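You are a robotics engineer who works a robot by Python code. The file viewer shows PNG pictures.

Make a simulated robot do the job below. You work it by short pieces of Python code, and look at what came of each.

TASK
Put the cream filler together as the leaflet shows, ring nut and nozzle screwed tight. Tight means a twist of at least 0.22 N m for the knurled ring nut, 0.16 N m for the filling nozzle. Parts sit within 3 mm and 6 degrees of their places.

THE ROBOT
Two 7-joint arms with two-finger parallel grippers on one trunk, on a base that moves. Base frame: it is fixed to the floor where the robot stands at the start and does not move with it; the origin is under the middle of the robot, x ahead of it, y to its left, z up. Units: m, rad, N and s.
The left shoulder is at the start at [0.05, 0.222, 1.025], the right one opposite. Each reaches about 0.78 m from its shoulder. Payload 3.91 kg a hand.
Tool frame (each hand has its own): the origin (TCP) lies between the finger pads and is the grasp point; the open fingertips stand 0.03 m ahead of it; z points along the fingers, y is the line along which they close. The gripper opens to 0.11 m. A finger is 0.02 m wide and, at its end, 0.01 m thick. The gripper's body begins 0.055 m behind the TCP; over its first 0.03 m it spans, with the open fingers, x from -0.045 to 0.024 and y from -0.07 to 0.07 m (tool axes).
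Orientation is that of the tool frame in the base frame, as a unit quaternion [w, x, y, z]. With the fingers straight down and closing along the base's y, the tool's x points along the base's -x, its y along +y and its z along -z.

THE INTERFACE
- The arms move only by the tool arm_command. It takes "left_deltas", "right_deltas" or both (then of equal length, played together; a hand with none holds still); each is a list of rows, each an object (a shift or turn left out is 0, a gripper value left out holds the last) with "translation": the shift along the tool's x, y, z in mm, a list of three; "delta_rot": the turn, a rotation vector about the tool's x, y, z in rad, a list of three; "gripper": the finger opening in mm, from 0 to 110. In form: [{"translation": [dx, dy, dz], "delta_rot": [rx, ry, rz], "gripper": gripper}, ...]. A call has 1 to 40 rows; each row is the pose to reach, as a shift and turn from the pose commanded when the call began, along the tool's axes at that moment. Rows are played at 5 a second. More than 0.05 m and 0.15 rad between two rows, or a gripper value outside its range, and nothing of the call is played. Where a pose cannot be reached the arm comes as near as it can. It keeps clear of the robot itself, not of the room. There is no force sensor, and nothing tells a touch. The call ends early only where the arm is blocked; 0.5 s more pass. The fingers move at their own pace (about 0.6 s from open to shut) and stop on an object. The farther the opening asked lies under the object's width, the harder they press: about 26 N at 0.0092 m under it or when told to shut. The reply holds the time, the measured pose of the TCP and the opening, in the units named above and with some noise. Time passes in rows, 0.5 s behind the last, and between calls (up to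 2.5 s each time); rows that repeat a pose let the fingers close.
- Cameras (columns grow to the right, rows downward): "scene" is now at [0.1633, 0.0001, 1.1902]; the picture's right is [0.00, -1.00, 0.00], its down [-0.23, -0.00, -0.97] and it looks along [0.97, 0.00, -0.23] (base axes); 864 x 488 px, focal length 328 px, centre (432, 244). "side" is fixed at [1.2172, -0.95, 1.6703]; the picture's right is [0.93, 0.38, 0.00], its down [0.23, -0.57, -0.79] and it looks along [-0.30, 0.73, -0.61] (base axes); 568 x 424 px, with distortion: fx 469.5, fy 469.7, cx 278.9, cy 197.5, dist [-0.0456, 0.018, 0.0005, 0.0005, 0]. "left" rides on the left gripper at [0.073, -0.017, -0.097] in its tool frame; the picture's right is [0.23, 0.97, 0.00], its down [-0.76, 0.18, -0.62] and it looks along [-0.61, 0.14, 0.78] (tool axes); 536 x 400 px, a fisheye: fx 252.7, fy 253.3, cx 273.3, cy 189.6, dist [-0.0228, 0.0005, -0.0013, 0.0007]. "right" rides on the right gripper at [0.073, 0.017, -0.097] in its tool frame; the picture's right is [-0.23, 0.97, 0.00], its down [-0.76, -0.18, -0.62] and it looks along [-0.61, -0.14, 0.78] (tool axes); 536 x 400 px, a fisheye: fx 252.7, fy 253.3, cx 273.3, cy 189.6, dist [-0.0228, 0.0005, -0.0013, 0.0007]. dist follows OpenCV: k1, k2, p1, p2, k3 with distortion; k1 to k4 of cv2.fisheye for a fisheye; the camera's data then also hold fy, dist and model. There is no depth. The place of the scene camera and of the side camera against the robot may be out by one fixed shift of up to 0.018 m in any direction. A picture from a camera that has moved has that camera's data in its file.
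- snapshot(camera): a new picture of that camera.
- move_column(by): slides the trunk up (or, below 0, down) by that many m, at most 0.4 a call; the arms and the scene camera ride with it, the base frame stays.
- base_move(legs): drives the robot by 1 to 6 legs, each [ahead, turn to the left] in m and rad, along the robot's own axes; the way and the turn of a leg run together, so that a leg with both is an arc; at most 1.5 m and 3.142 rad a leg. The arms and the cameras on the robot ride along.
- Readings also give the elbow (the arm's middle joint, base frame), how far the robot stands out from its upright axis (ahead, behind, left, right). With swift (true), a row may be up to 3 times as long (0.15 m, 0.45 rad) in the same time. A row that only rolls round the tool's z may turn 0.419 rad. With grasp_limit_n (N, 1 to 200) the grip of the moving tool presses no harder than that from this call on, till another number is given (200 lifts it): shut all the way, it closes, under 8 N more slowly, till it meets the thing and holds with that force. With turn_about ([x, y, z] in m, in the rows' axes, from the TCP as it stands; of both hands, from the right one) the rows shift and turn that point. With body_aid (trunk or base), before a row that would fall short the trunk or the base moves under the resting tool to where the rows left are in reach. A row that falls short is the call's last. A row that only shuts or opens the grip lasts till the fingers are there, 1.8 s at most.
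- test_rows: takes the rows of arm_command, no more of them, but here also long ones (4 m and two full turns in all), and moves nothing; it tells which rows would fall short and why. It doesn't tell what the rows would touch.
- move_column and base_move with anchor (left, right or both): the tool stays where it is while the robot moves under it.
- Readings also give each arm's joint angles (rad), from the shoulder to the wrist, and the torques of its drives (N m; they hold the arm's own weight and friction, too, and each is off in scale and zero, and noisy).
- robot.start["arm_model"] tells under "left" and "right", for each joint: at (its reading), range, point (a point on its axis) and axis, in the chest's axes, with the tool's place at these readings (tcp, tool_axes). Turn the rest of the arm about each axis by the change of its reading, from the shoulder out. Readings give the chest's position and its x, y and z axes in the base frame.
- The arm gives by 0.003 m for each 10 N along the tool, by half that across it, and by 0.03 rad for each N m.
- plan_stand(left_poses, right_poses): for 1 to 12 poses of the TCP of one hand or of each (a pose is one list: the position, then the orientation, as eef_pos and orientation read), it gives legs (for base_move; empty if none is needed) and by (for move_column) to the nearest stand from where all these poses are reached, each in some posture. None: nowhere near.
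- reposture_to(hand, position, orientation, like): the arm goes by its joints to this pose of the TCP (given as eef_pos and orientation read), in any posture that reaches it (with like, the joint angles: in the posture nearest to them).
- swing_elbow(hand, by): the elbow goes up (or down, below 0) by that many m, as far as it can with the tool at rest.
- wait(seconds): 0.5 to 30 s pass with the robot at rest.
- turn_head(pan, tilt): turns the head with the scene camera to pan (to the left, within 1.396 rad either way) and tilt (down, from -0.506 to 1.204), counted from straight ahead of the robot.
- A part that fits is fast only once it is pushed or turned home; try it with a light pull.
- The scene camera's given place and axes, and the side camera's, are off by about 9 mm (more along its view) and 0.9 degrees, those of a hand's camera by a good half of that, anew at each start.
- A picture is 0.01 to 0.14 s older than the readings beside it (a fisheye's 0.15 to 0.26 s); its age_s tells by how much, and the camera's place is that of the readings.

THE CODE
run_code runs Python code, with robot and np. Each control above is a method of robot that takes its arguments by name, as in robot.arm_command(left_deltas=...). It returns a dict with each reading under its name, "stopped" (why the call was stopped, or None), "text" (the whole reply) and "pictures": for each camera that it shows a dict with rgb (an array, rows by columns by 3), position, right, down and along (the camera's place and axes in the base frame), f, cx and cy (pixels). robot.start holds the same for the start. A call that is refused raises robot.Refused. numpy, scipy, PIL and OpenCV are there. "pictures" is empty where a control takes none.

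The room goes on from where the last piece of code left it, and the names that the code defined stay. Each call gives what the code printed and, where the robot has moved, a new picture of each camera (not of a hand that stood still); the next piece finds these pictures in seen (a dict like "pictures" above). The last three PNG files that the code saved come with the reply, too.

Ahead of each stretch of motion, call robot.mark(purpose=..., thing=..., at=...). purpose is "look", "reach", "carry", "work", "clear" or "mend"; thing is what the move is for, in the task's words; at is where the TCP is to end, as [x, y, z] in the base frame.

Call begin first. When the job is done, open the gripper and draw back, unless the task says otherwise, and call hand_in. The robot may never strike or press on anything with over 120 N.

Request:
begin()

```text
The code runs in /workdir/runs/start0.
time_s: 0.0
left_eef_pos: [0.4278, 0.1577, 1.1548]
left_orientation: [0.0, -0.001, 1.0, -0.001]
left_finger_gap: 0.11
left_joint angles: [2.33, 0.483, -1.672, 1.248, -0.984, 2.011, -2.274]
left_joint torques: [9.46, -2.6, 2.98, -1.91, 0.05, 0.04, 0.09]
left_elbow: [0.2521, 0.3431, 1.2125]
right_eef_pos: [0.2547, -0.1123, 1.2407]
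right_orientation: [0.0, 0.0, 1.0, 0.0]
right_finger_gap: 0.1102
right_joint angles: [2.866, 0.447, -1.862, 1.445, 2.707, -2.011, 1.091]
right_joint torques: [4.33, -0.06, 3.02, -2.89, 0.0, 0.03, -0.05]
right_elbow: [0.1313, -0.3325, 1.2901]
trunk travel left (down, up): [-0.267, 0.215]
robot x, y, heading: [-0.0017, -0.0005, -0.001]
stands out: [0.476, 0.293, 0.409, 0.404]
chest position: [0.001, -0.0001, 1.0262]
chest axes: [[1.0, 0.0, 0.0], [0.0, 1.0, 0.0], [0.0, 0.0, 1.0]]
head pan, tilt: [0.0, 0.232]
at 0 s; pictures: scene, right, left, side
```

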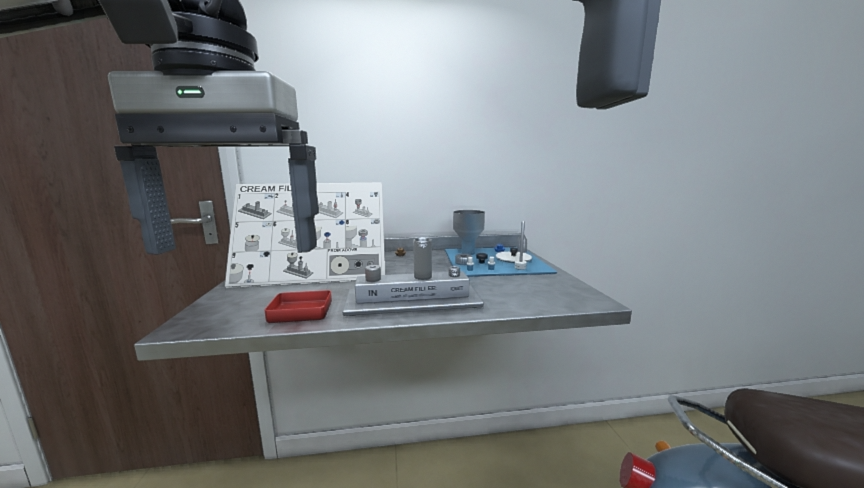

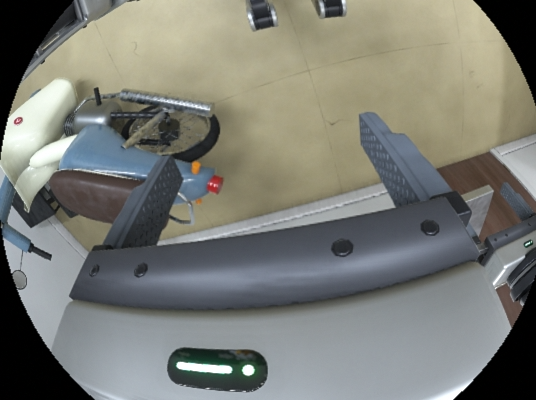

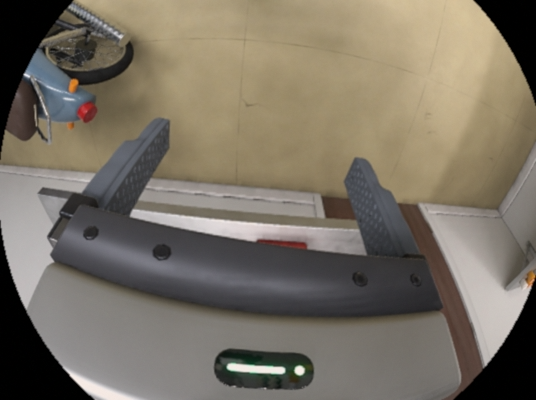

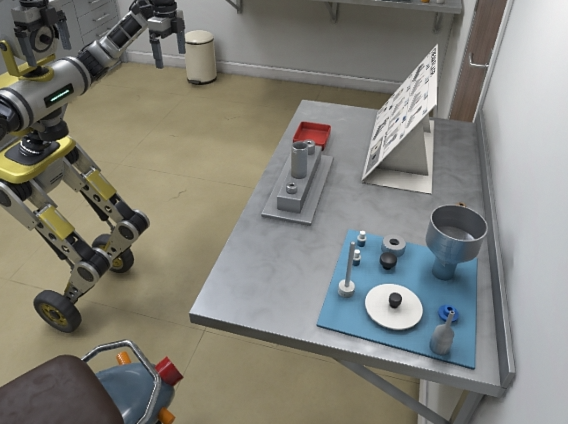

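```python
import numpy as np, cv2
from PIL import Image
S=robot.start
print(S.keys())
for k,v in S['pictures'].items():
    print(k,{a:(b if a!='rgb' else b.shape) for a,b in v.items()})
print(S['arm_model'])
def crop(p,box,s,name):
    im=Image.fromarray(p['rgb'] if isinstance(p,dict) else p).crop(box)
    im=im.resize((int(im.width*s),int(im.height*s)),Image.LANCZOS); im.save(name)
crop(S['pictures']['scene'],(215,170,395,300),6,'a.png')
crop(S['pictures']['scene'],(330,190,570,330),5,'b.png')
crop(S['pictures']['side'],(250,100,520,390),4,'c.png')
```

```text
dict_keys(['stopped', 'text', 'time_s', 'left_eef_pos', 'left_orientation', 'left_finger_gap', 'left_joint angles', 'left_joint torques', 'left_elbow', 'right_eef_pos', 'right_orientation', 'right_finger_gap', 'right_joint angles', 'right_joint torques', 'right_elbow', 'trunk travel left (down, up)', 'robot x, y, heading', 'stands out', 'chest position', 'chest axes', 'head pan, tilt', 'pictures', 'arm_model'])
scene {'position': array([1.6330e-01, 1.0000e-04, 1.1902e+00]), 'right': array([ 5.e-04, -1.e+00,  0.e+00]), 'down': array([-2.301e-01, -1.000e-04, -9.732e-01]), 'along': array([ 9.732e-01,  5.000e-04, -2.301e-01]), 'f': 328.2, 'cx': 432.0, 'cy': 244.0, 'age_s': 0.135, 'rgb': (488, 864, 3)}
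right {'position': array([ 0.1828, -0.0977,  1.3359]), 'right': array([0.2272, 0.9739, 0.0011]), 'down': array([ 0.7617, -0.1784,  0.6228]), 'along': array([ 0.6067, -0.1408, -0.7824]), 'f': 252.7, 'cx': 273.3, 'cy': 189.6, 'fy': 253.3, 'dist': array([-0.0228,  0.0005, -0.0013,  0.0007]), 'model': 'fisheye', 'age_s': 0.191, 'rgb': (400, 536, 3)}
left {'position': array([0.3545, 0.1409, 1.2518]), 'right': array([-2.291e-01,  9.734e-01, -5.000e-04]), 'down': array([0.7609, 0.1794, 0.6236]), 'along': array([ 0.6071,  0.1425, -0.7818]), 'f': 252.7, 'cx': 273.3, 'cy': 189.6, 'fy': 253.3, 'dist': array([-0.0228,  0.0005, -0.0013,  0.0007]), 'model': 'fisheye', 'age_s': 0.229, 'rgb': (400, 536, 3)}
side {'position': array([ 1.2172, -0.95  ,  1.6703]), 'right': array([0.9263, 0.3768, 0.    ]), 'down': array([ 0.2308, -0.5675, -0.7904]), 'along': array([-0.2978,  0.7321, -0.6126]), 'f': 469.5, 'cx': 278.9, 'cy': 197.5, 'fy': 469.7, 'dist': array([-0.0456,  0.018 ,  0.0005,  0.0005,  0.    ]), 'model': 'radial', 'age_s': 0.106, 'rgb': (424, 568, 3)}
{'left': {'at': [2.33054, 0.48276, -1.6715, 1.24843, -0.98402, 2.00992, -2.27486], 'range': [[-1.15192, 2.96706], [-0.40143, 2.56563], [-2.56563, 2.56563], [0.03491, 2.51327], [-2.86234, 2.86234], [-2.00713, 2.00713], [-3.00197, 3.00197]], 'point': [[0.05, 0.1578, 0.0], [0.05, 0.2222, 0.0], [0.1073, 0.2637, 0.0545], [0.2492, 0.3428, 0.1864], [0.3129, 0.2937, 0.2357], [0.4278, 0.1588, 0.3191], [0.4278, 0.1588, 0.2641]], 'axis': [[0.0, -1.0, 0.0], [-0.6887, 0.0, 0.7251], [-0.6422, -0.4642, -0.61], [0.6513, 0.0891, -0.7535], [-0.5868, 0.6888, -0.4257], [0.7613, 0.6484, -0.0001], [-0.0003, 0.0006, 1.0]], 'slides': [False, False, False, False, False, False, False], 'tcp': [0.4279, 0.1587, 0.1291], 'tool_axes': [[-1.0, -0.0015, -0.0003], [-0.0015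, 1.0, -0.0006], [0.0003, -0.0006, -1.0]]}, 'right': {'at': [2.86583, 0.4475, -1.86262, 1.44548, 2.7077, -2.0101, 1.09101], 'range': [[-1.15192, 2.96706], [-0.40143, 2.56563], [-2.56563, 2.56563], [0.03491, 2.51327], [-2.86234, 2.86234], [-2.00713, 2.00713], [-3.00197, 3.00197]], 'point': [[0.05, -0.1578, 0.0], [0.05, -0.2222, 0.0], [0.0719, -0.2609, 0.0774], [0.1309, -0.3337, 0.2646], [0.1732, -0.2705, 0.3203], [0.2549, -0.1133, 0.4038], [0.255, -0.1133, 0.3488]], 'axis': [[0.0, -1.0, 0.0], [0.9622, 0.0, -0.2723], [0.2455, -0.4327, 0.8675], [-0.8876, 0.2594, 0.3806], [0.4173, 0.8026, 0.4263], [0.8873, -0.4612, -0.0003], [0.0003, 0.0012, -1.0]], 'slides': [False, False, False, False, False, False, False], 'tcp': [0.255, -0.1131, 0.2138], 'tool_axes': [[-1.0, -0.0005, -0.0003], [-0.0005, 1.0, 0.0012], [0.0003, 0.0012, -1.0]]}}
at 0 s; pictures: a.png, b.png, c.png
```

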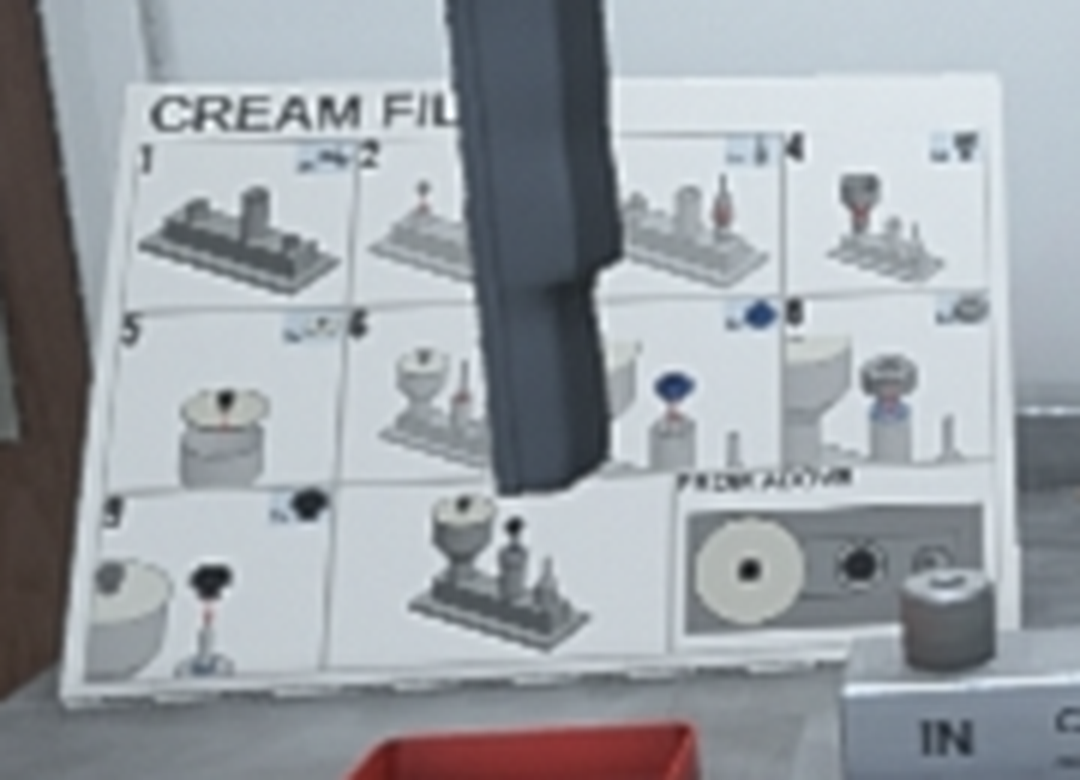

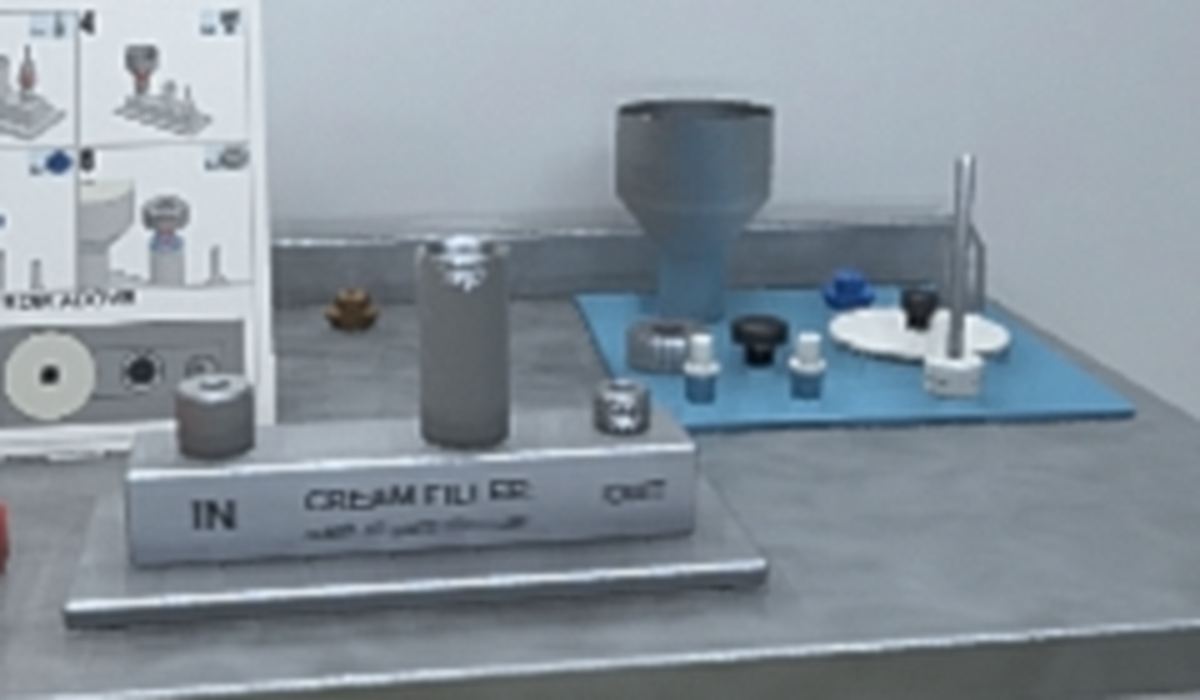

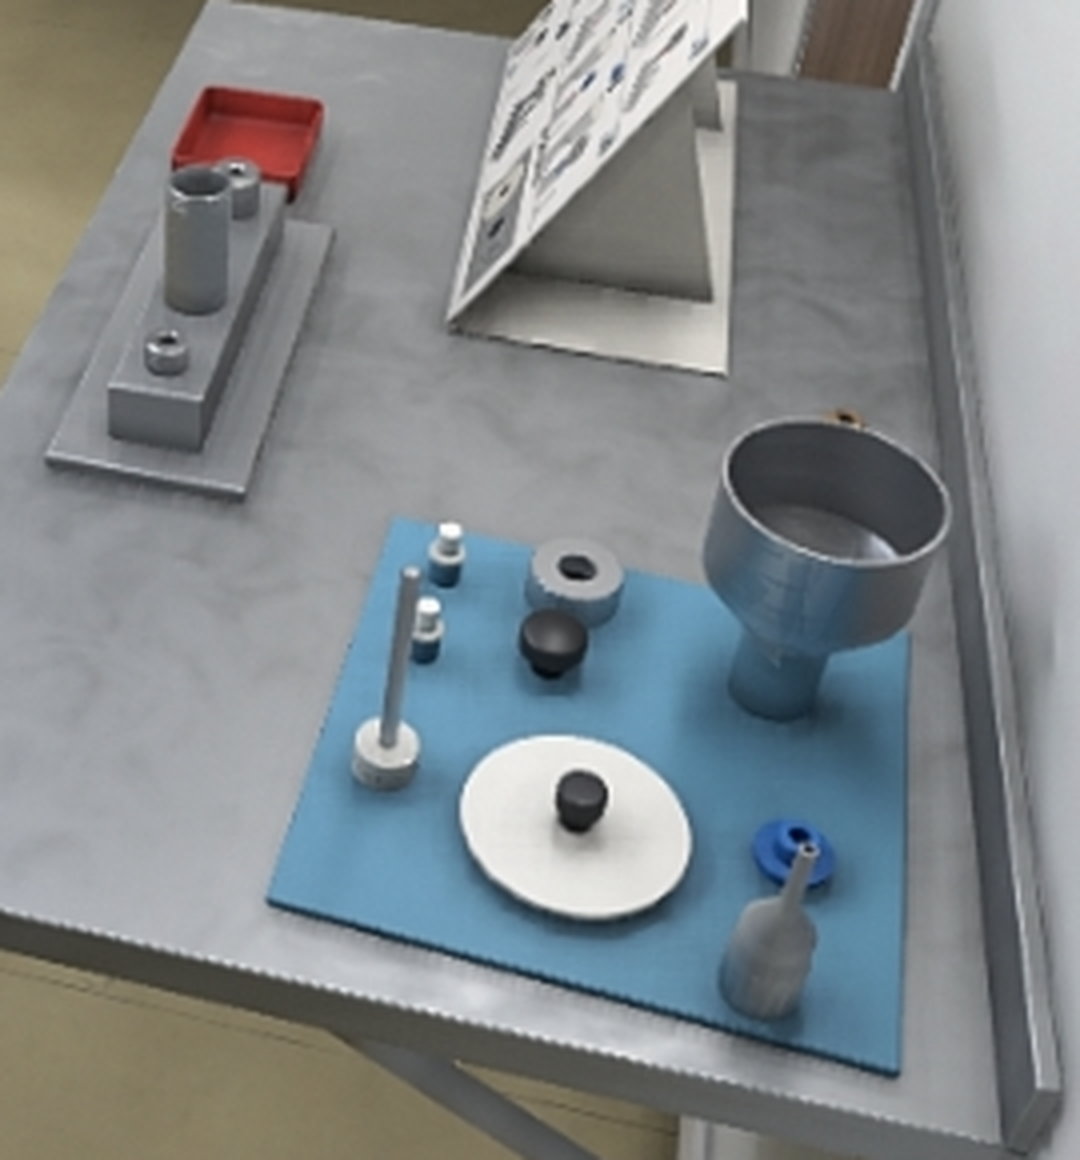

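```python
from scipy.spatial.transform import Rotation as Rot
def ray(p,u,v):
    fx=p['f']; fy=p.get('fy',fx)
    K=np.array([[fx,0,p['cx']],[0,fy,p['cy']],[0,0,1.]])
    pt=np.array([[[u,v]]],float)
    m=p.get('model')
    if m=='fisheye': x,y=cv2.fisheye.undistortPoints(pt,K,np.array(p['dist'],float).reshape(4,1))[0,0]
    elif m=='radial': x,y=cv2.undistortPoints(pt,K,np.array(p['dist'],float))[0,0]
    else: x,y=(u-p['cx'])/fx,(v-p['cy'])/fy
    d=x*np.array(p['right'])+y*np.array(p['down'])+np.array(p['along'])
    return np.array(p['position'],float),d/np.linalg.norm(d)
def proj(p,X):
    X=np.atleast_2d(np.array(X,float))
    Rm=np.array([p['right'],p['down'],p['along']],float)
    c=(X-np.array(p['position']))@Rm.T
    fx=p['f']; fy=p.get('fy',fx)
    K=np.array([[fx,0,p['cx']],[0,fy,p['cy']],[0,0,1.]])
    m=p.get('model')
    if m=='fisheye':
        r=np.hypot(c[:,0],c[:,1]); th=np.arctan2(r,c[:,2]); k=p['dist']
        td=th*(1+k[0]*th**2+k[1]*th**4+k[2]*th**6+k[3]*th**8)
        s=td/np.maximum(r,1e-12)
        return np.c_[fx*c[:,0]*s+p['cx'],fy*c[:,1]*s+p['cy']]
    if m=='radial': return cv2.projectPoints(c.reshape(-1,1,3),np.zeros(3),np.zeros(3),K,np.array(p['dist'],float))[0].reshape(-1,2)
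    return np.c_[fx*c[:,0]/c[:,2]+p['cx'],fy*c[:,1]/c[:,2]+p['cy']]
def tri(*rs):
    A=np.zeros((3,3));b=np.zeros(3)
    for o,d in rs:
        M=np.eye(3)-np.outer(d,d);A+=M;b+=M@o
    X=np.linalg.solve(A,b)
    return X,[float(np.linalg.norm(np.cross(X-o,d))) for o,d in rs]
def onz(p,u,v,z):
    o,d=ray(p,u,v); return o+d*(z-o[2])/d[2]
np.set_printoptions(precision=4,suppress=True,linewidth=160)
sc0=S['pictures']['scene']; sd0=S['pictures']['side']
B=lambda x,y:(330+x/5-.5,190+y/5-.5)
C=lambda x,y:(250+x/4-.5,100+y/4-.5)
prs={'shelf FR':((631,310),(190.5,313)),'shelf FL':((135,345),(302,100)),'mat FR':(B(1135,410),C(270,903)),'mat BL':(B(577,297),C(910,630)),
'barrel top':(B(463,245),C(197,182)),'in top':(B(214,382),C(237,172)),'out top':(B(622,387),C(167,340)),'rod top':(B(964,156),C(411,572)),
'hopper top':(B(695,108),C(835,492)),'lidknob':(B(919,292),C(582,790)),'blue':(B(848,275),C(797,835)),'valve1':(B(702,336),C(450,530)),'valve2':(B(808,336),C(428,605)),'knob':(B(760,322),C(553,632)),'nut':(B(665,330),C(575,567)),
'plate FR':(B(767,563),C(48,458)),'brown':(B(352,293),C(845,416)),'leaf BR':((385,272),C(448,324))}
for k,(a,b) in prs.items():
    X,e=tri(ray(sc0,*a),ray(sd0,*b)); print(k,X,np.round(e,4))
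```

```text
shelf FR [ 0.8174 -0.4369  0.886 ] [0.0083 0.0083]
shelf FL [0.6989 0.5429 0.8867] [0.012 0.012]
mat FR [ 1.0698 -0.3675  0.8891] [0.0082 0.0082]
mat BL [ 1.3553 -0.0487  0.8882] [0.0017 0.0017]
barrel top [0.8746 0.0242 1.0372] [0.0032 0.0032]
in top [0.8645 0.1362 0.9782] [0.0047 0.0047]
out top [ 0.884  -0.0491  0.9667] [0.001 0.001]
rod top [ 1.0973 -0.2629  1.0347] [0.005 0.005]
hopper top [ 1.2861 -0.1268  1.0379] [0.0036 0.0036]
lidknob [ 1.2016 -0.2698  0.9268] [0.0069 0.0069]
blue [ 1.3093 -0.2453  0.9123] [0.0069 0.0069]
valve1 [ 1.089  -0.112   0.9312] [0.0025 0.0025]
valve2 [ 1.0931 -0.1755  0.9296] [0.0033 0.0033]
knob [ 1.1624 -0.1582  0.9189] [0.004 0.004]
nut [ 1.1626 -0.0973  0.9146] [0.0026 0.0026]
plate FR [ 0.8287 -0.1111  0.9023] [0.0011 0.0011]
brown [1.2979 0.1156 0.9078] [0.001 0.001]
leaf BR [1.0294 0.1293 0.9037] [0.0024 0.0024]
at 0 s; pictures: none, as the robot has not moved
```

```python
crop(sd0,(0,0,220,424),3,'a.png')
print('taillight',tri(ray(sc0,637,471),ray(sd0,169,371)))
print('grab rail',tri(ray(sc0,674,398),ray(sd0,128,343)))
print('leaf TR',tri(ray(sc0,382,182),ray(sd0,437,44)))
for k,uv,z in [('wheelR',(55,330),0),('wheelL',(112,272),0),('shelf BR',(505,389),0.887),('shelf BL',(476,122),0.887),('nozzle',(442,345),0.892),('mat BR',(475,368),.89),('matFL',(348,230),.89)]:
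    print(k,onz(sd0,*uv,z))
def ony(p,u,v,y):
    o,d=ray(p,u,v); return o+d*(y-o[1])/d[1]
for k,uv,y in [('kneeR',(108,262),-0.2),('kneeL',(149,220),0.2),('hip front',(74,145),0.15),('hipR',(28,185),-0.15),('wheelRc',(57,311),-0.22),('wheelLc',(113,254),0.22)]:
    print(k,ony(sd0,*uv,y))
print(onz(sc0,225,288,0.887),onz(sc0,385,275,0.887))
def Q(R):
    q=Rot.from_matrix(R).as_quat(); return [float(q[3]),float(q[0]),float(q[1]),float(q[2])]
def Rq(q): return Rot.from_quat([q[1],q[2],q[3],q[0]]).as_matrix()
R0=np.diag([-1.,1,-1])
def Rt(yaw,tilt=0):
    # tool down, yawed about z; tilt>0: fingers lean forward (away from robot)
    return Rot.from_euler('z',yaw).as_matrix()@Rot.from_euler('y',-tilt).as_matrix()@R0
print(Rt(0,0.5))
for t in (0,0.3,0.5,0.8):
    print(t,robot.plan_stand(right_poses=[[1.31,-0.33,0.93]+Q(Rt(0,t)),[1.286,-0.127,0.99]+Q(Rt(0,t)),[0.865,0.136,1.05]+Q(Rt(0,t))]))
```

```text
taillight (array([ 0.7057, -0.4256,  0.5825]), [0.007985513632615142, 0.007985513632615114])
grab rail (array([ 0.6809, -0.475 ,  0.7664]), [0.026223222611477526, 0.026223222611477415])
leaf TR (array([1.1528, 0.1725, 1.2153]), [0.07396636547373209, 0.07396636547373198])
wheelR [-0.1366 -0.177   0.    ]
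wheelL [-0.1226  0.1955  0.    ]
shelf BR [ 1.4258 -0.3818  0.887 ]
shelf BL [1.3091 0.6406 0.887 ]
nozzle [ 1.3072 -0.3327  0.892 ]
mat BR [ 1.3713 -0.3597  0.89  ]
matFL [ 1.0472 -0.075   0.89  ]
kneeR [ 0.3364 -0.2     0.6202]
kneeL [0.1748 0.2    0.4237]
hip front [-0.0605  0.15    0.7568]
hipR [ 0.0317 -0.15    0.8002]
wheelRc [ 0.0075 -0.22    0.2464]
wheelLc [-0.1073  0.22    0.1052]
[0.9554 0.5309 0.887 ] [1.0591 0.1354 0.887 ]
[[-0.8776  0.      0.4794]
 [ 0.      1.      0.    ]
 [-0.4794  0.     -0.8776]]
0 {'stopped': None, 'text': 'legs: None\nby: None', 'legs': None, 'by': None, 'pictures': {}}
0.3 {'stopped': None, 'text': 'legs: [[0.0, -0.124], [0.6047, 0.0], [0.0, 0.648]]\nby: 0.1', 'legs': [[0.0, -0.124], [0.6047, 0.0], [0.0, 0.648]], 'by': 0.1, 'pictures': {}}
0.5 {'stopped': None, 'text': 'legs: [[0.0, -0.124], [0.6047, 0.0], [0.0, 0.648]]\nby: 0.1', 'legs': [[0.0, -0.124], [0.6047, 0.0], [0.0, 0.648]], 'by': 0.1, 'pictures': {}}
0.8 {'stopped': None, 'text': 'legs: [[0.0, -0.124], [0.6047, 0.0], [0.0, 0.386]]\nby: 0.0', 'legs': [[0.0, -0.124], [0.6047, 0.0], [0.0, 0.386]], 'by': 0.0, 'pictures': {}}
at 0 s; pictures: scene, side, a.png
```

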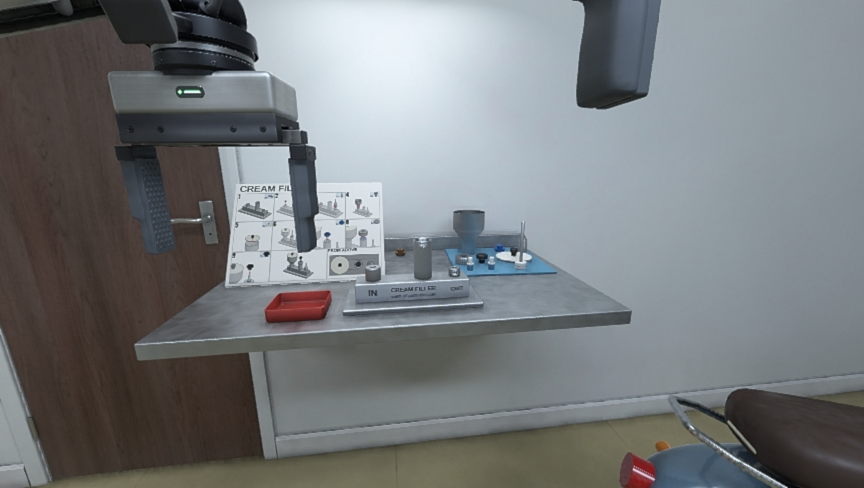

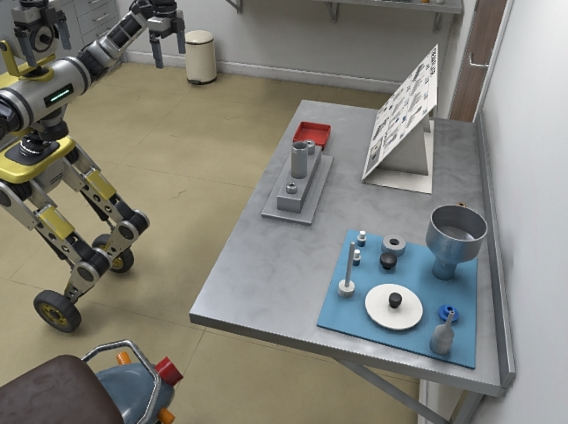

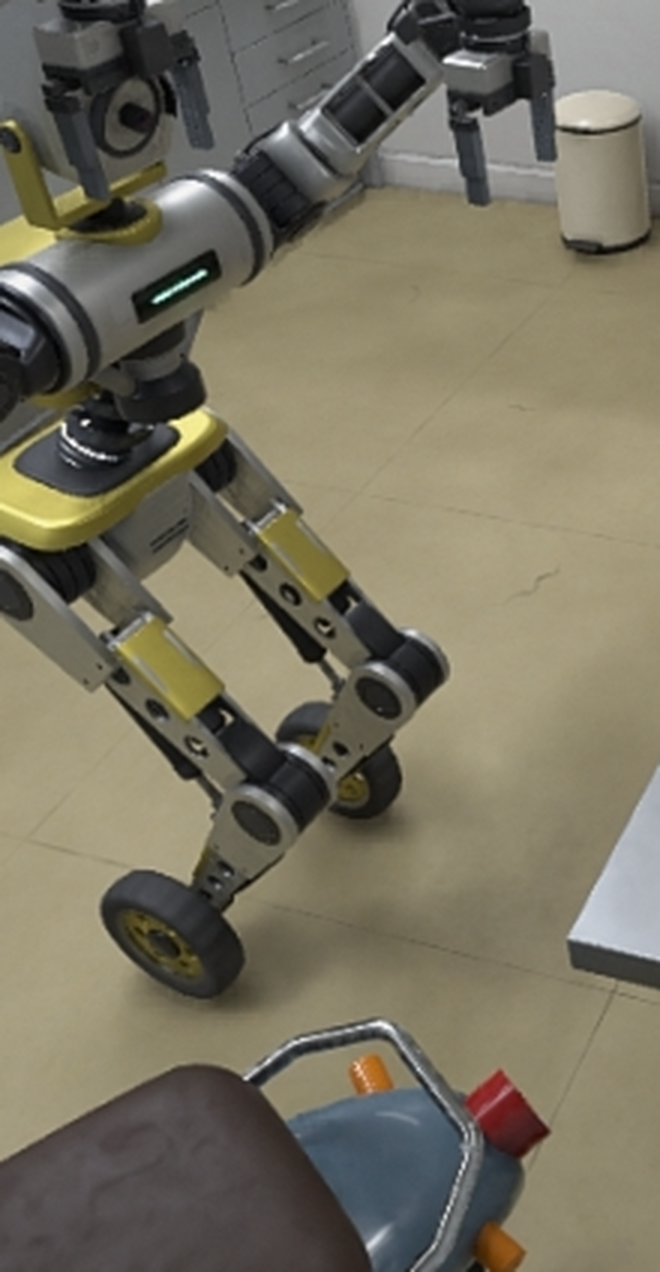

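```python
from scipy.optimize import least_squares
AM=S['arm_model']
def fk(h,q,full=False):
    m=AM[h]; R=np.eye(3); t=np.zeros(3); pts=[]
    for i in range(7):
        a=np.array(m['axis'][i]);a/=np.linalg.norm(a); p=np.array(m['point'][i])
        pts.append(R@p+t)
        Ri=Rot.from_rotvec(a*(q[i]-m['at'][i])).as_matrix()
        t=R@(p-Ri@p)+t; R=R@Ri
    P=R@np.array(m['tcp'])+t; Rr=R@np.array(m['tool_axes']).T
    return (P,Rr,pts) if full else (P,Rr)
def Rz(a): return Rot.from_euler('z',a).as_matrix()
def ik(h,P,R,q0,chest,head,w=0.01):
    Pc=Rz(-head)@(np.array(P)-np.array(chest)); Rc=Rz(-head)@R
    rg=np.array(AM[h]['range']); q0=np.clip(q0,rg[:,0]+1e-3,rg[:,1]-1e-3)
    def f(q):
        p,r=fk(h,q); return np.r_[(p-Pc)*10,Rot.from_matrix(r@Rc.T).as_rotvec()*2,w*(q-q0)]
    s=least_squares(f,q0,bounds=(rg[:,0],rg[:,1]))
    return s.x,np.linalg.norm(s.fun[:3])/10,np.linalg.norm(s.fun[3:6])/2
qR=np.array(AM['right']['at']);qL=np.array(AM['left']['at'])
T={'valve':(1.089,-0.112,0.92),'IN':(0.865,0.136,1.0),'OUT':(0.884,-0.049,0.98),'nozzle':(1.307,-0.333,0.92),'nozzle hi':(1.307,-0.333,1.1),'blue':(1.31,-0.245,0.91),'lid':(0.865,0.136,1.17),'piston':(0.875,0.024,1.19),'nut':(0.875,0.024,1.04)}
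for ch,hd in [((0.60,-0.10,1.2),0.55),((0.62,-0.10,1.2),0.45)]:
    print(ch,hd)
    for k,p in T.items():
        q,e,er=ik('right',p,Rt(0.3),qR,ch,hd); el=fk('right',q,True)[2][3]
        print(' ',k,np.round(q,2),round(e,4),round(er,3),'elbow',Rz(hd)@el+ch)
r0=S['pictures']['right'];l0=S['pictures']['left']
print('tail',tri(ray(sd0,172,371),ray(r0,218,184),ray(l0,89,112)))
print('blinker',tri(ray(sd0,123,357),ray(r0,197,166),ray(l0,74,85)))
print('rear wheel edge',onz(r0,220,135,0.28),onz(l0,134,58,0.28))
print('exhaust end',tri(ray(r0,213,108),ray(l0,127,41)))
for uv in [(84,360),(128,342),(160,385)]: print('rail',onz(sd0,*uv,0.77))
# body outline: symmetric pairs
def sym(uvR,uvL):
    f=lambda x:np.r_[proj(sd0,[x[0],-x[1],x[2]])[0]-uvR,proj(sd0,[x[0],x[1],x[2]])[0]-uvL]
    s=least_squares(f,[0,.2,.6]);return s.x,s.fun
print('hip plate',sym((20,180),(75,143)));print('knee',sym((94,266),(135,226)));print('wheel',sym((58,311),(112,253)))
```

```text
(0.6, -0.1, 1.2) 0.55
  valve [ 2.    0.85 -2.46  1.9   1.69 -0.96  1.13] 0.0 0.0 elbow [ 1.0365 -0.3448  1.2724]
  IN [ 2.24 -0.18 -2.25  1.72  2.33 -0.85  1.6 ] 0.0 0.0 elbow [ 0.925  -0.0823  1.3691]
  OUT [ 2.07  0.51 -2.17  2.4   1.63 -1.03  1.99] 0.0 0.0 elbow [ 1.0326 -0.2479  1.3174]
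  nozzle [ 1.7   0.95 -2.37  0.75  2.17 -1.18 -0.11] 0.0 0.0 elbow [ 1.0381 -0.3675  1.2091]
  nozzle hi [ 2.12  0.95 -2.41  0.75  2.06 -1.56 -0.09] 0.0 0.0 elbow [ 1.0217 -0.3763  1.2842]
  blue [ 1.65  0.79 -2.34  0.74  2.18 -1.16  0.04] 0.0 0.0 elbow [ 1.0515 -0.3204  1.2041]
  lid [ 2.5  -0.04 -2.05  1.57  2.56 -1.26  1.44] 0.0 0.0 elbow [ 0.9023 -0.1412  1.4313]
  piston [ 2.66  0.31 -2.06  1.96  2.54 -1.26  1.47] 0.0 0.0 elbow [ 0.9193 -0.2522  1.4512]
  nut [ 2.41  0.17 -2.23  2.16  2.2  -0.85  1.7 ] 0.0 0.0 elbow [ 0.9539 -0.1858  1.4119]
(0.62, -0.1, 1.2) 0.45
  valve [ 1.96  0.7  -2.41  1.88  1.72 -0.94  1.16] 0.0 0.0 elbow [ 1.0426 -0.343   1.2768]
  IN [ 2.26 -0.31 -2.2   1.65  2.39 -0.86  1.56] 0.0 0.0 elbow [ 0.9165 -0.0859  1.3673]
  OUT [ 2.07  0.34 -2.13  2.35  1.67 -0.99  2.  ] 0.0 0.0 elbow [ 1.0292 -0.2428  1.3272]
  nozzle [ 1.7   0.85 -2.35  0.8   2.15 -1.17 -0.06] 0.0 0.0 elbow [ 1.0415 -0.3809  1.2126]
  nozzle hi [ 2.09  0.85 -2.37  0.8   2.08 -1.54 -0.04] 0.0 0.0 elbow [ 1.0238 -0.3888  1.2898]
  blue [ 1.65  0.68 -2.33  0.76  2.16 -1.16  0.09] 0.0 0.0 elbow [ 1.0553 -0.3305  1.2056]
  lid [ 2.51 -0.16 -2.    1.5   2.61 -1.27  1.41] 0.0 0.0 elbow [ 0.8945 -0.1425  1.43  ]
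  piston [ 2.65  0.2  -1.99  1.92  2.59 -1.24  1.44] 0.0 0.0 elbow [ 0.9106 -0.2519  1.4571]
  nut [ 2.44  0.03 -2.18  2.11  2.29 -0.8   1.64] 0.0 0.0 elbow [ 0.9392 -0.1835  1.4201]
tail (array([ 0.7002, -0.4291,  0.5722]), [0.00577121324018217, 0.007300480973629082, 0.0035328017901303434])
blinker (array([ 0.583 , -0.4596,  0.6106]), [0.002543428307313469, 0.007243070744071794, 0.005811889698169876])
rear wheel edge [ 0.6268 -0.4568  0.28  ] [ 0.5695 -0.3963  0.28  ]
exhaust end (array([ 0.4984, -0.4541,  0.2509]), [0.0011251262112617728, 0.0011251262112618675])
rail [ 0.6033 -0.5703  0.77  ]
rail [ 0.6645 -0.4946  0.77  ]
rail [ 0.79   -0.5563  0.77  ]
hip plate (array([-0.0287,  0.1287,  0.7872]), array([ 0.3762,  0.5331, -0.4199, -0.5988]))
knee (array([0.1684, 0.1199, 0.4567]), array([ 0.4779,  0.4657, -0.5258, -0.5141]))
wheel (array([-0.0599,  0.1763,  0.1663]), array([-0.4275, -0.4103,  0.4832,  0.4654]))
at 0 s; pictures: none, as the robot has not moved
```

```python
def run_legs(legs,p=(0,0,0)):
    x,y,h=p
    for L,a in legs:
        c=L*np.sinc(a/2/np.pi); x+=c*np.cos(h+a/2); y+=c*np.sin(h+a/2); h+=a
    return np.array([x,y,h])
s=least_squares(lambda v:run_legs([[0.12,v[0]],[v[1],0],[0.08,0.5-v[0]]],S['robot x, y, heading'])[:2]-[0.61,-0.075],[-0.15,0.4])
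legs=[[0.12,float(s.x[0])],[float(s.x[1]),0.0],[0.08,float(0.5-s.x[0])]];print(legs)
robot.mark(purpose="reach",thing="cream filler and its parts on the shelf",at=[0.89,-0.05,1.41])
r=robot.move_column(by=0.175);print(r['text'])
r=robot.base_move(legs=legs);print(r['text'])
robot.mark(purpose="look",thing="leaflet",at=[0.89,-0.05,1.41])
r=robot.turn_head(pan=0.25,tilt=0.7);print(r['text'])
```

```text
[[0.12, -0.18020690943726553], [0.42178710134957925, 0.0], [0.08, 0.6802069094372656]]
time_s: 2.7
left_eef_pos: [0.4281, 0.1591, 1.3298]
left_orientation: [0.0, -0.001, 1.0, -0.001]
left_finger_gap: 0.11
left_joint angles: [2.332, 0.482, -1.674, 1.248, -0.983, 2.011, -2.274]
left_joint torques: [9.79, -3.31, 3.05, -1.91, 0.08, 0.15, 0.09]
left_elbow: [0.2485, 0.3422, 1.3848]
right_eef_pos: [0.2553, -0.1123, 1.4133]
right_orientation: [0.0, 0.0, 1.0, 0.0]
right_finger_gap: 0.1102
right_joint angles: [2.866, 0.447, -1.862, 1.442, 2.709, -2.012, 1.091]
right_joint torques: [4.8, -0.41, 3.28, -3.14, 0.04, -0.07, -0.1]
right_elbow: [0.1313, -0.3331, 1.4654]
trunk travel left (down, up): [-0.442, 0.04]
robot x, y, heading: [-0.0017, -0.0005, -0.001]
stands out: [0.476, 0.293, 0.409, 0.403]
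chest position: [-0.0007, 0.0009, 1.1989]
chest axes: [[1.0, 0.0, -0.0001], [0.0, 1.0, 0.0], [0.0001, 0.0, 1.0]]
head pan, tilt: [0.0, 0.232]
time_s: 8.1
left_eef_pos: [0.9075, 0.2753, 1.3307]
left_orientation: [0.0, -0.253, 0.967, 0.0]
left_finger_gap: 0.11
left_joint angles: [2.332, 0.48, -1.67, 1.241, -0.984, 2.014, -2.278]
left_joint torques: [9.08, -2.89, 2.86, -1.9, -0.04, 0.11, 0.1]
left_elbow: [0.6596, 0.3457, 1.3867]
right_eef_pos: [0.8873, -0.0463, 1.4134]
right_orientation: [0.0, -0.253, 0.968, 0.001]
right_finger_gap: 0.1102
right_joint angles: [2.864, 0.445, -1.861, 1.438, 2.707, -2.014, 1.091]
right_joint torques: [4.68, 0.31, 3.04, -2.79, -0.02, 0.09, -0.06]
right_elbow: [0.8858, -0.2971, 1.4647]
trunk travel left (down, up): [-0.441, 0.041]
robot x, y, heading: [0.6126, -0.0707, 0.511]
stands out: [0.476, 0.293, 0.407, 0.403]
chest position: [0.6102, -0.0723, 1.1992]
chest axes: [[0.8732, 0.4874, 0.0], [-0.4874, 0.8732, 0.0003], [0.0002, -0.0003, 1.0]]
head pan, tilt: [0.0, 0.232]
time_s: 9.4
left_eef_pos: [0.9072, 0.2758, 1.3305]
left_orientation: [0.0, -0.253, 0.967, 0.0]
left_finger_gap: 0.11
left_joint angles: [2.332, 0.48, -1.672, 1.241, -0.984, 2.014, -2.278]
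left_joint torques: [9.63, -2.44, 2.99, -1.77, 0.06, 0.03, 0.1]
left_elbow: [0.6625, 0.3465, 1.3845]
right_eef_pos: [0.888, -0.0465, 1.4131]
right_orientation: [0.0, -0.253, 0.968, 0.001]
right_finger_gap: 0.1102
right_joint angles: [2.866, 0.445, -1.861, 1.438, 2.707, -2.014, 1.091]
right_joint torques: [4.34, -0.23, 3.07, -2.85, 0.01, 0.04, -0.06]
right_elbow: [0.8858, -0.2971, 1.4647]
trunk travel left (down, up): [-0.441, 0.041]
robot x, y, heading: [0.6127, -0.0706, 0.511]
stands out: [0.476, 0.293, 0.408, 0.403]
chest position: [0.6101, -0.072, 1.1992]
chest axes: [[0.873, 0.4878, 0.0], [-0.4878, 0.873, 0.0], [0.0, 0.0, 1.0]]
head pan, tilt: [0.25, 0.702]
at 9 s; pictures: scene, right, left, side
```

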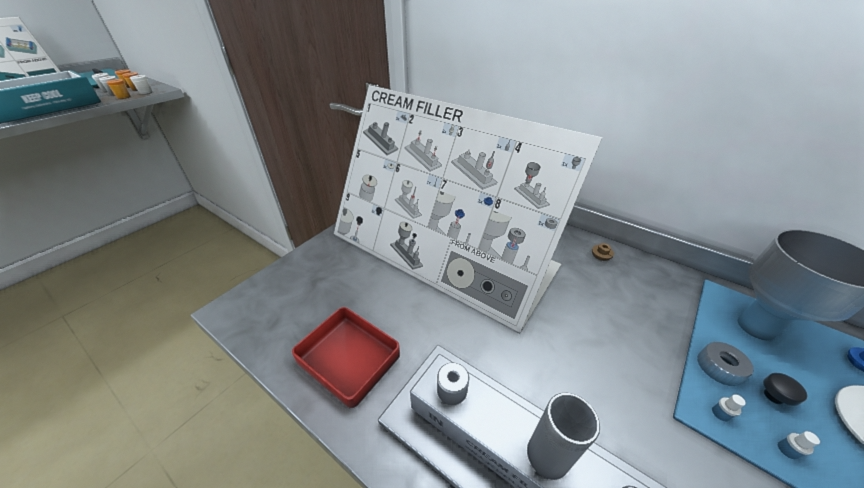

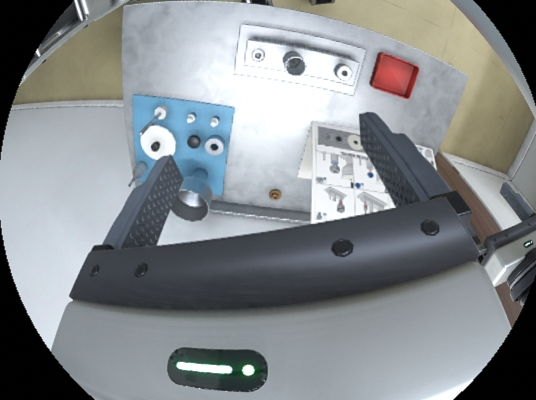

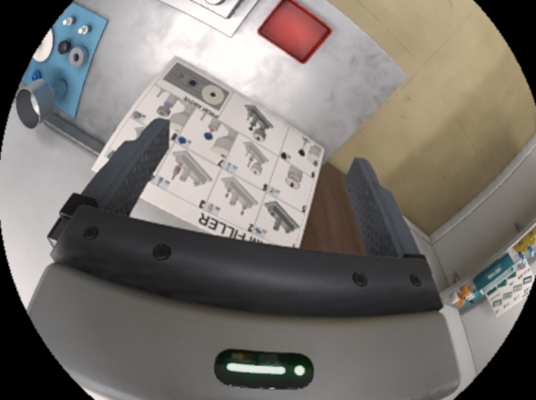

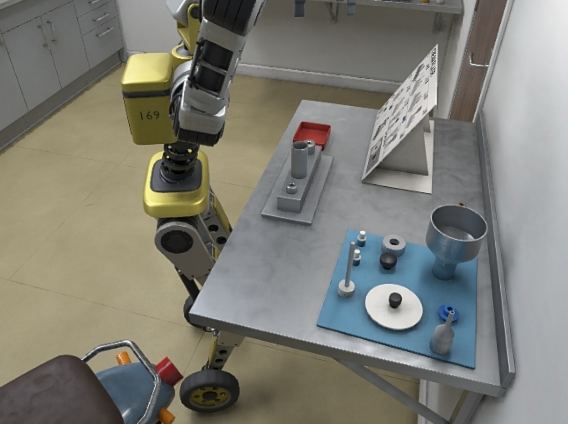

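```python
def snap(cam,n=1):
    ps=[];rs=[]
    for i in range(n):
        r=robot.snapshot(camera=cam); ps.append(r['pictures'][cam]); rs.append(r)
    p=dict(ps[-1]); p['rgb']=np.mean([q['rgb'] for q in ps],0).round().astype(np.uint8)
    for k in ('position','right','down','along'): p[k]=np.mean([q[k] for q in ps],0)
    p['pos_sd']=np.std([q['position'] for q in ps],0)
    p['reads']=rs
    for r in rs: r['pictures']={}
    return p
sc1=snap('scene',6); print(sc1['reads'][0].keys(), sc1['reads'][0]['text'], sc1['position'],sc1['pos_sd'])
def rect(p,cs,W,H,name,sharp=0):
    M=cv2.getPerspectiveTransform(np.float32(cs),np.float32([[0,0],[W,0],[W,H],[0,H]]))
    im=cv2.warpPerspective(p['rgb'],M,(W,H),flags=cv2.INTER_CUBIC); Image.fromarray(im).save(name)
rect(sc1,[(368,84),(602,137),(520,329),(334,233)],1500,1100,'a.png')
crop(sc1,(370,330,640,488),5,'b.png')
```

```text
dict_keys(['stopped', 'text', 'taken', 'pictures']) taken [0.7234 0.0216 1.3088] [0. 0. 0.]
at 9 s; pictures: a.png, b.png
```

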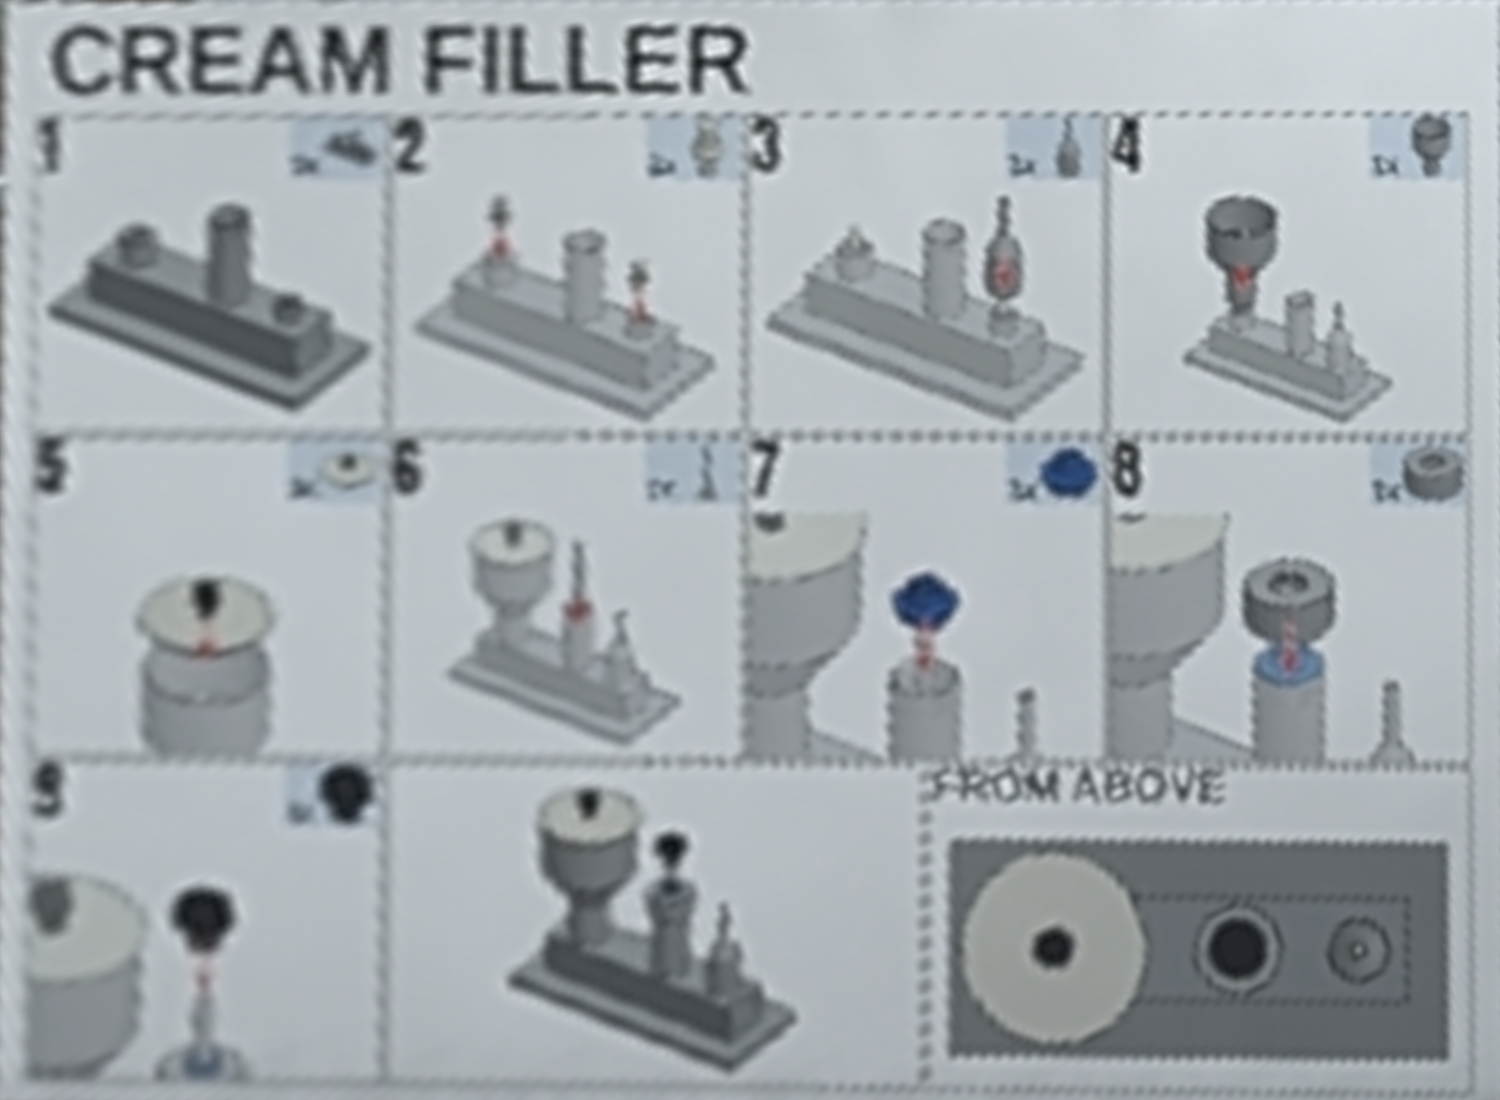

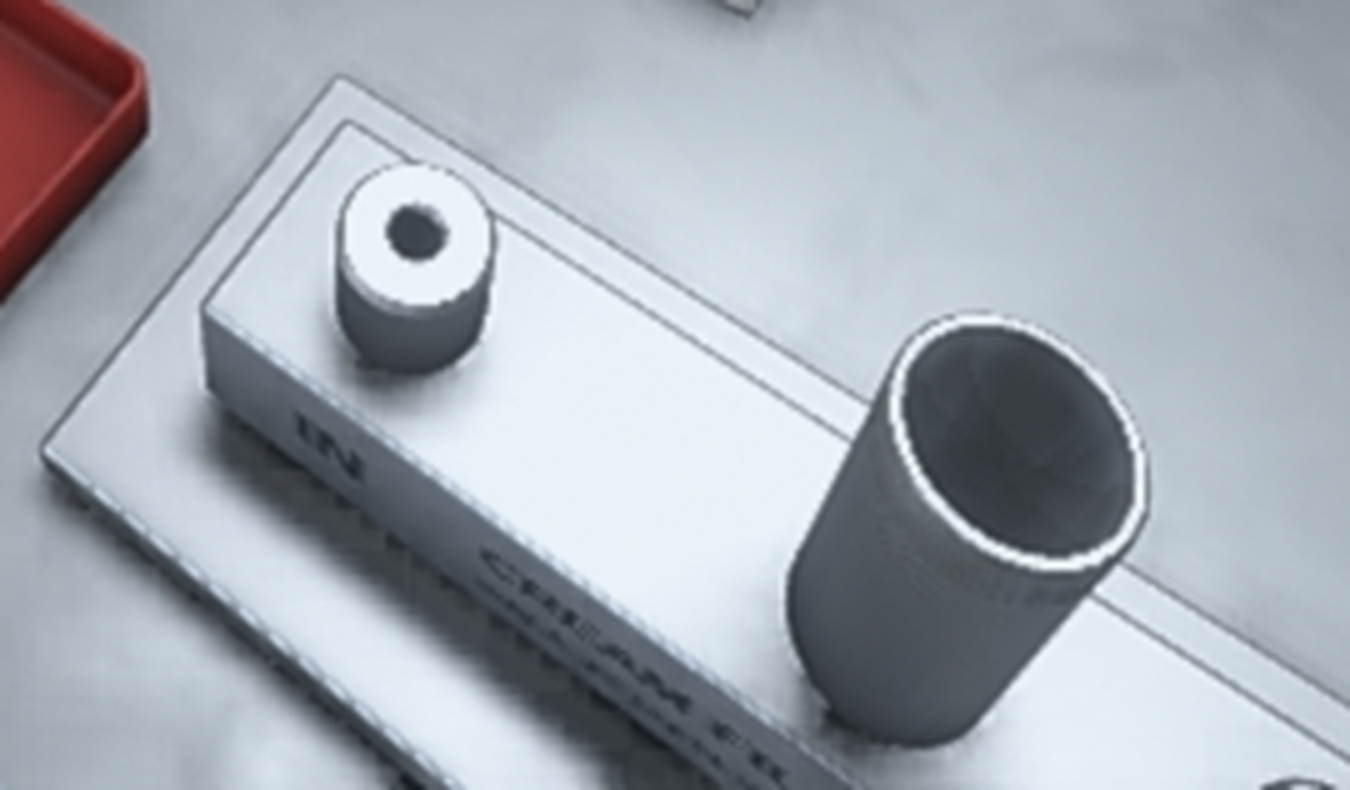

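```python
r1=snap('right',4); l1=snap('left',4); sd1=snap('side',8)
robot.mark(purpose="look",thing="filler body and parts",at=[0.888,-0.046,1.413])
r=robot.turn_head(pan=-0.55,tilt=0.85); last=r
sc2=snap('scene',6); print(sc2['position'],sc2['along'])
crop(sc2,(380,20,760,300),4,'a.png')
crop(sc2,(100,230,620,488),3,'b.png')
```

```text
[ 0.7414 -0.015   1.3011] [ 0.666   0.2614 -0.6987]
at 11 s; pictures: scene, side, a.png, b.png
```

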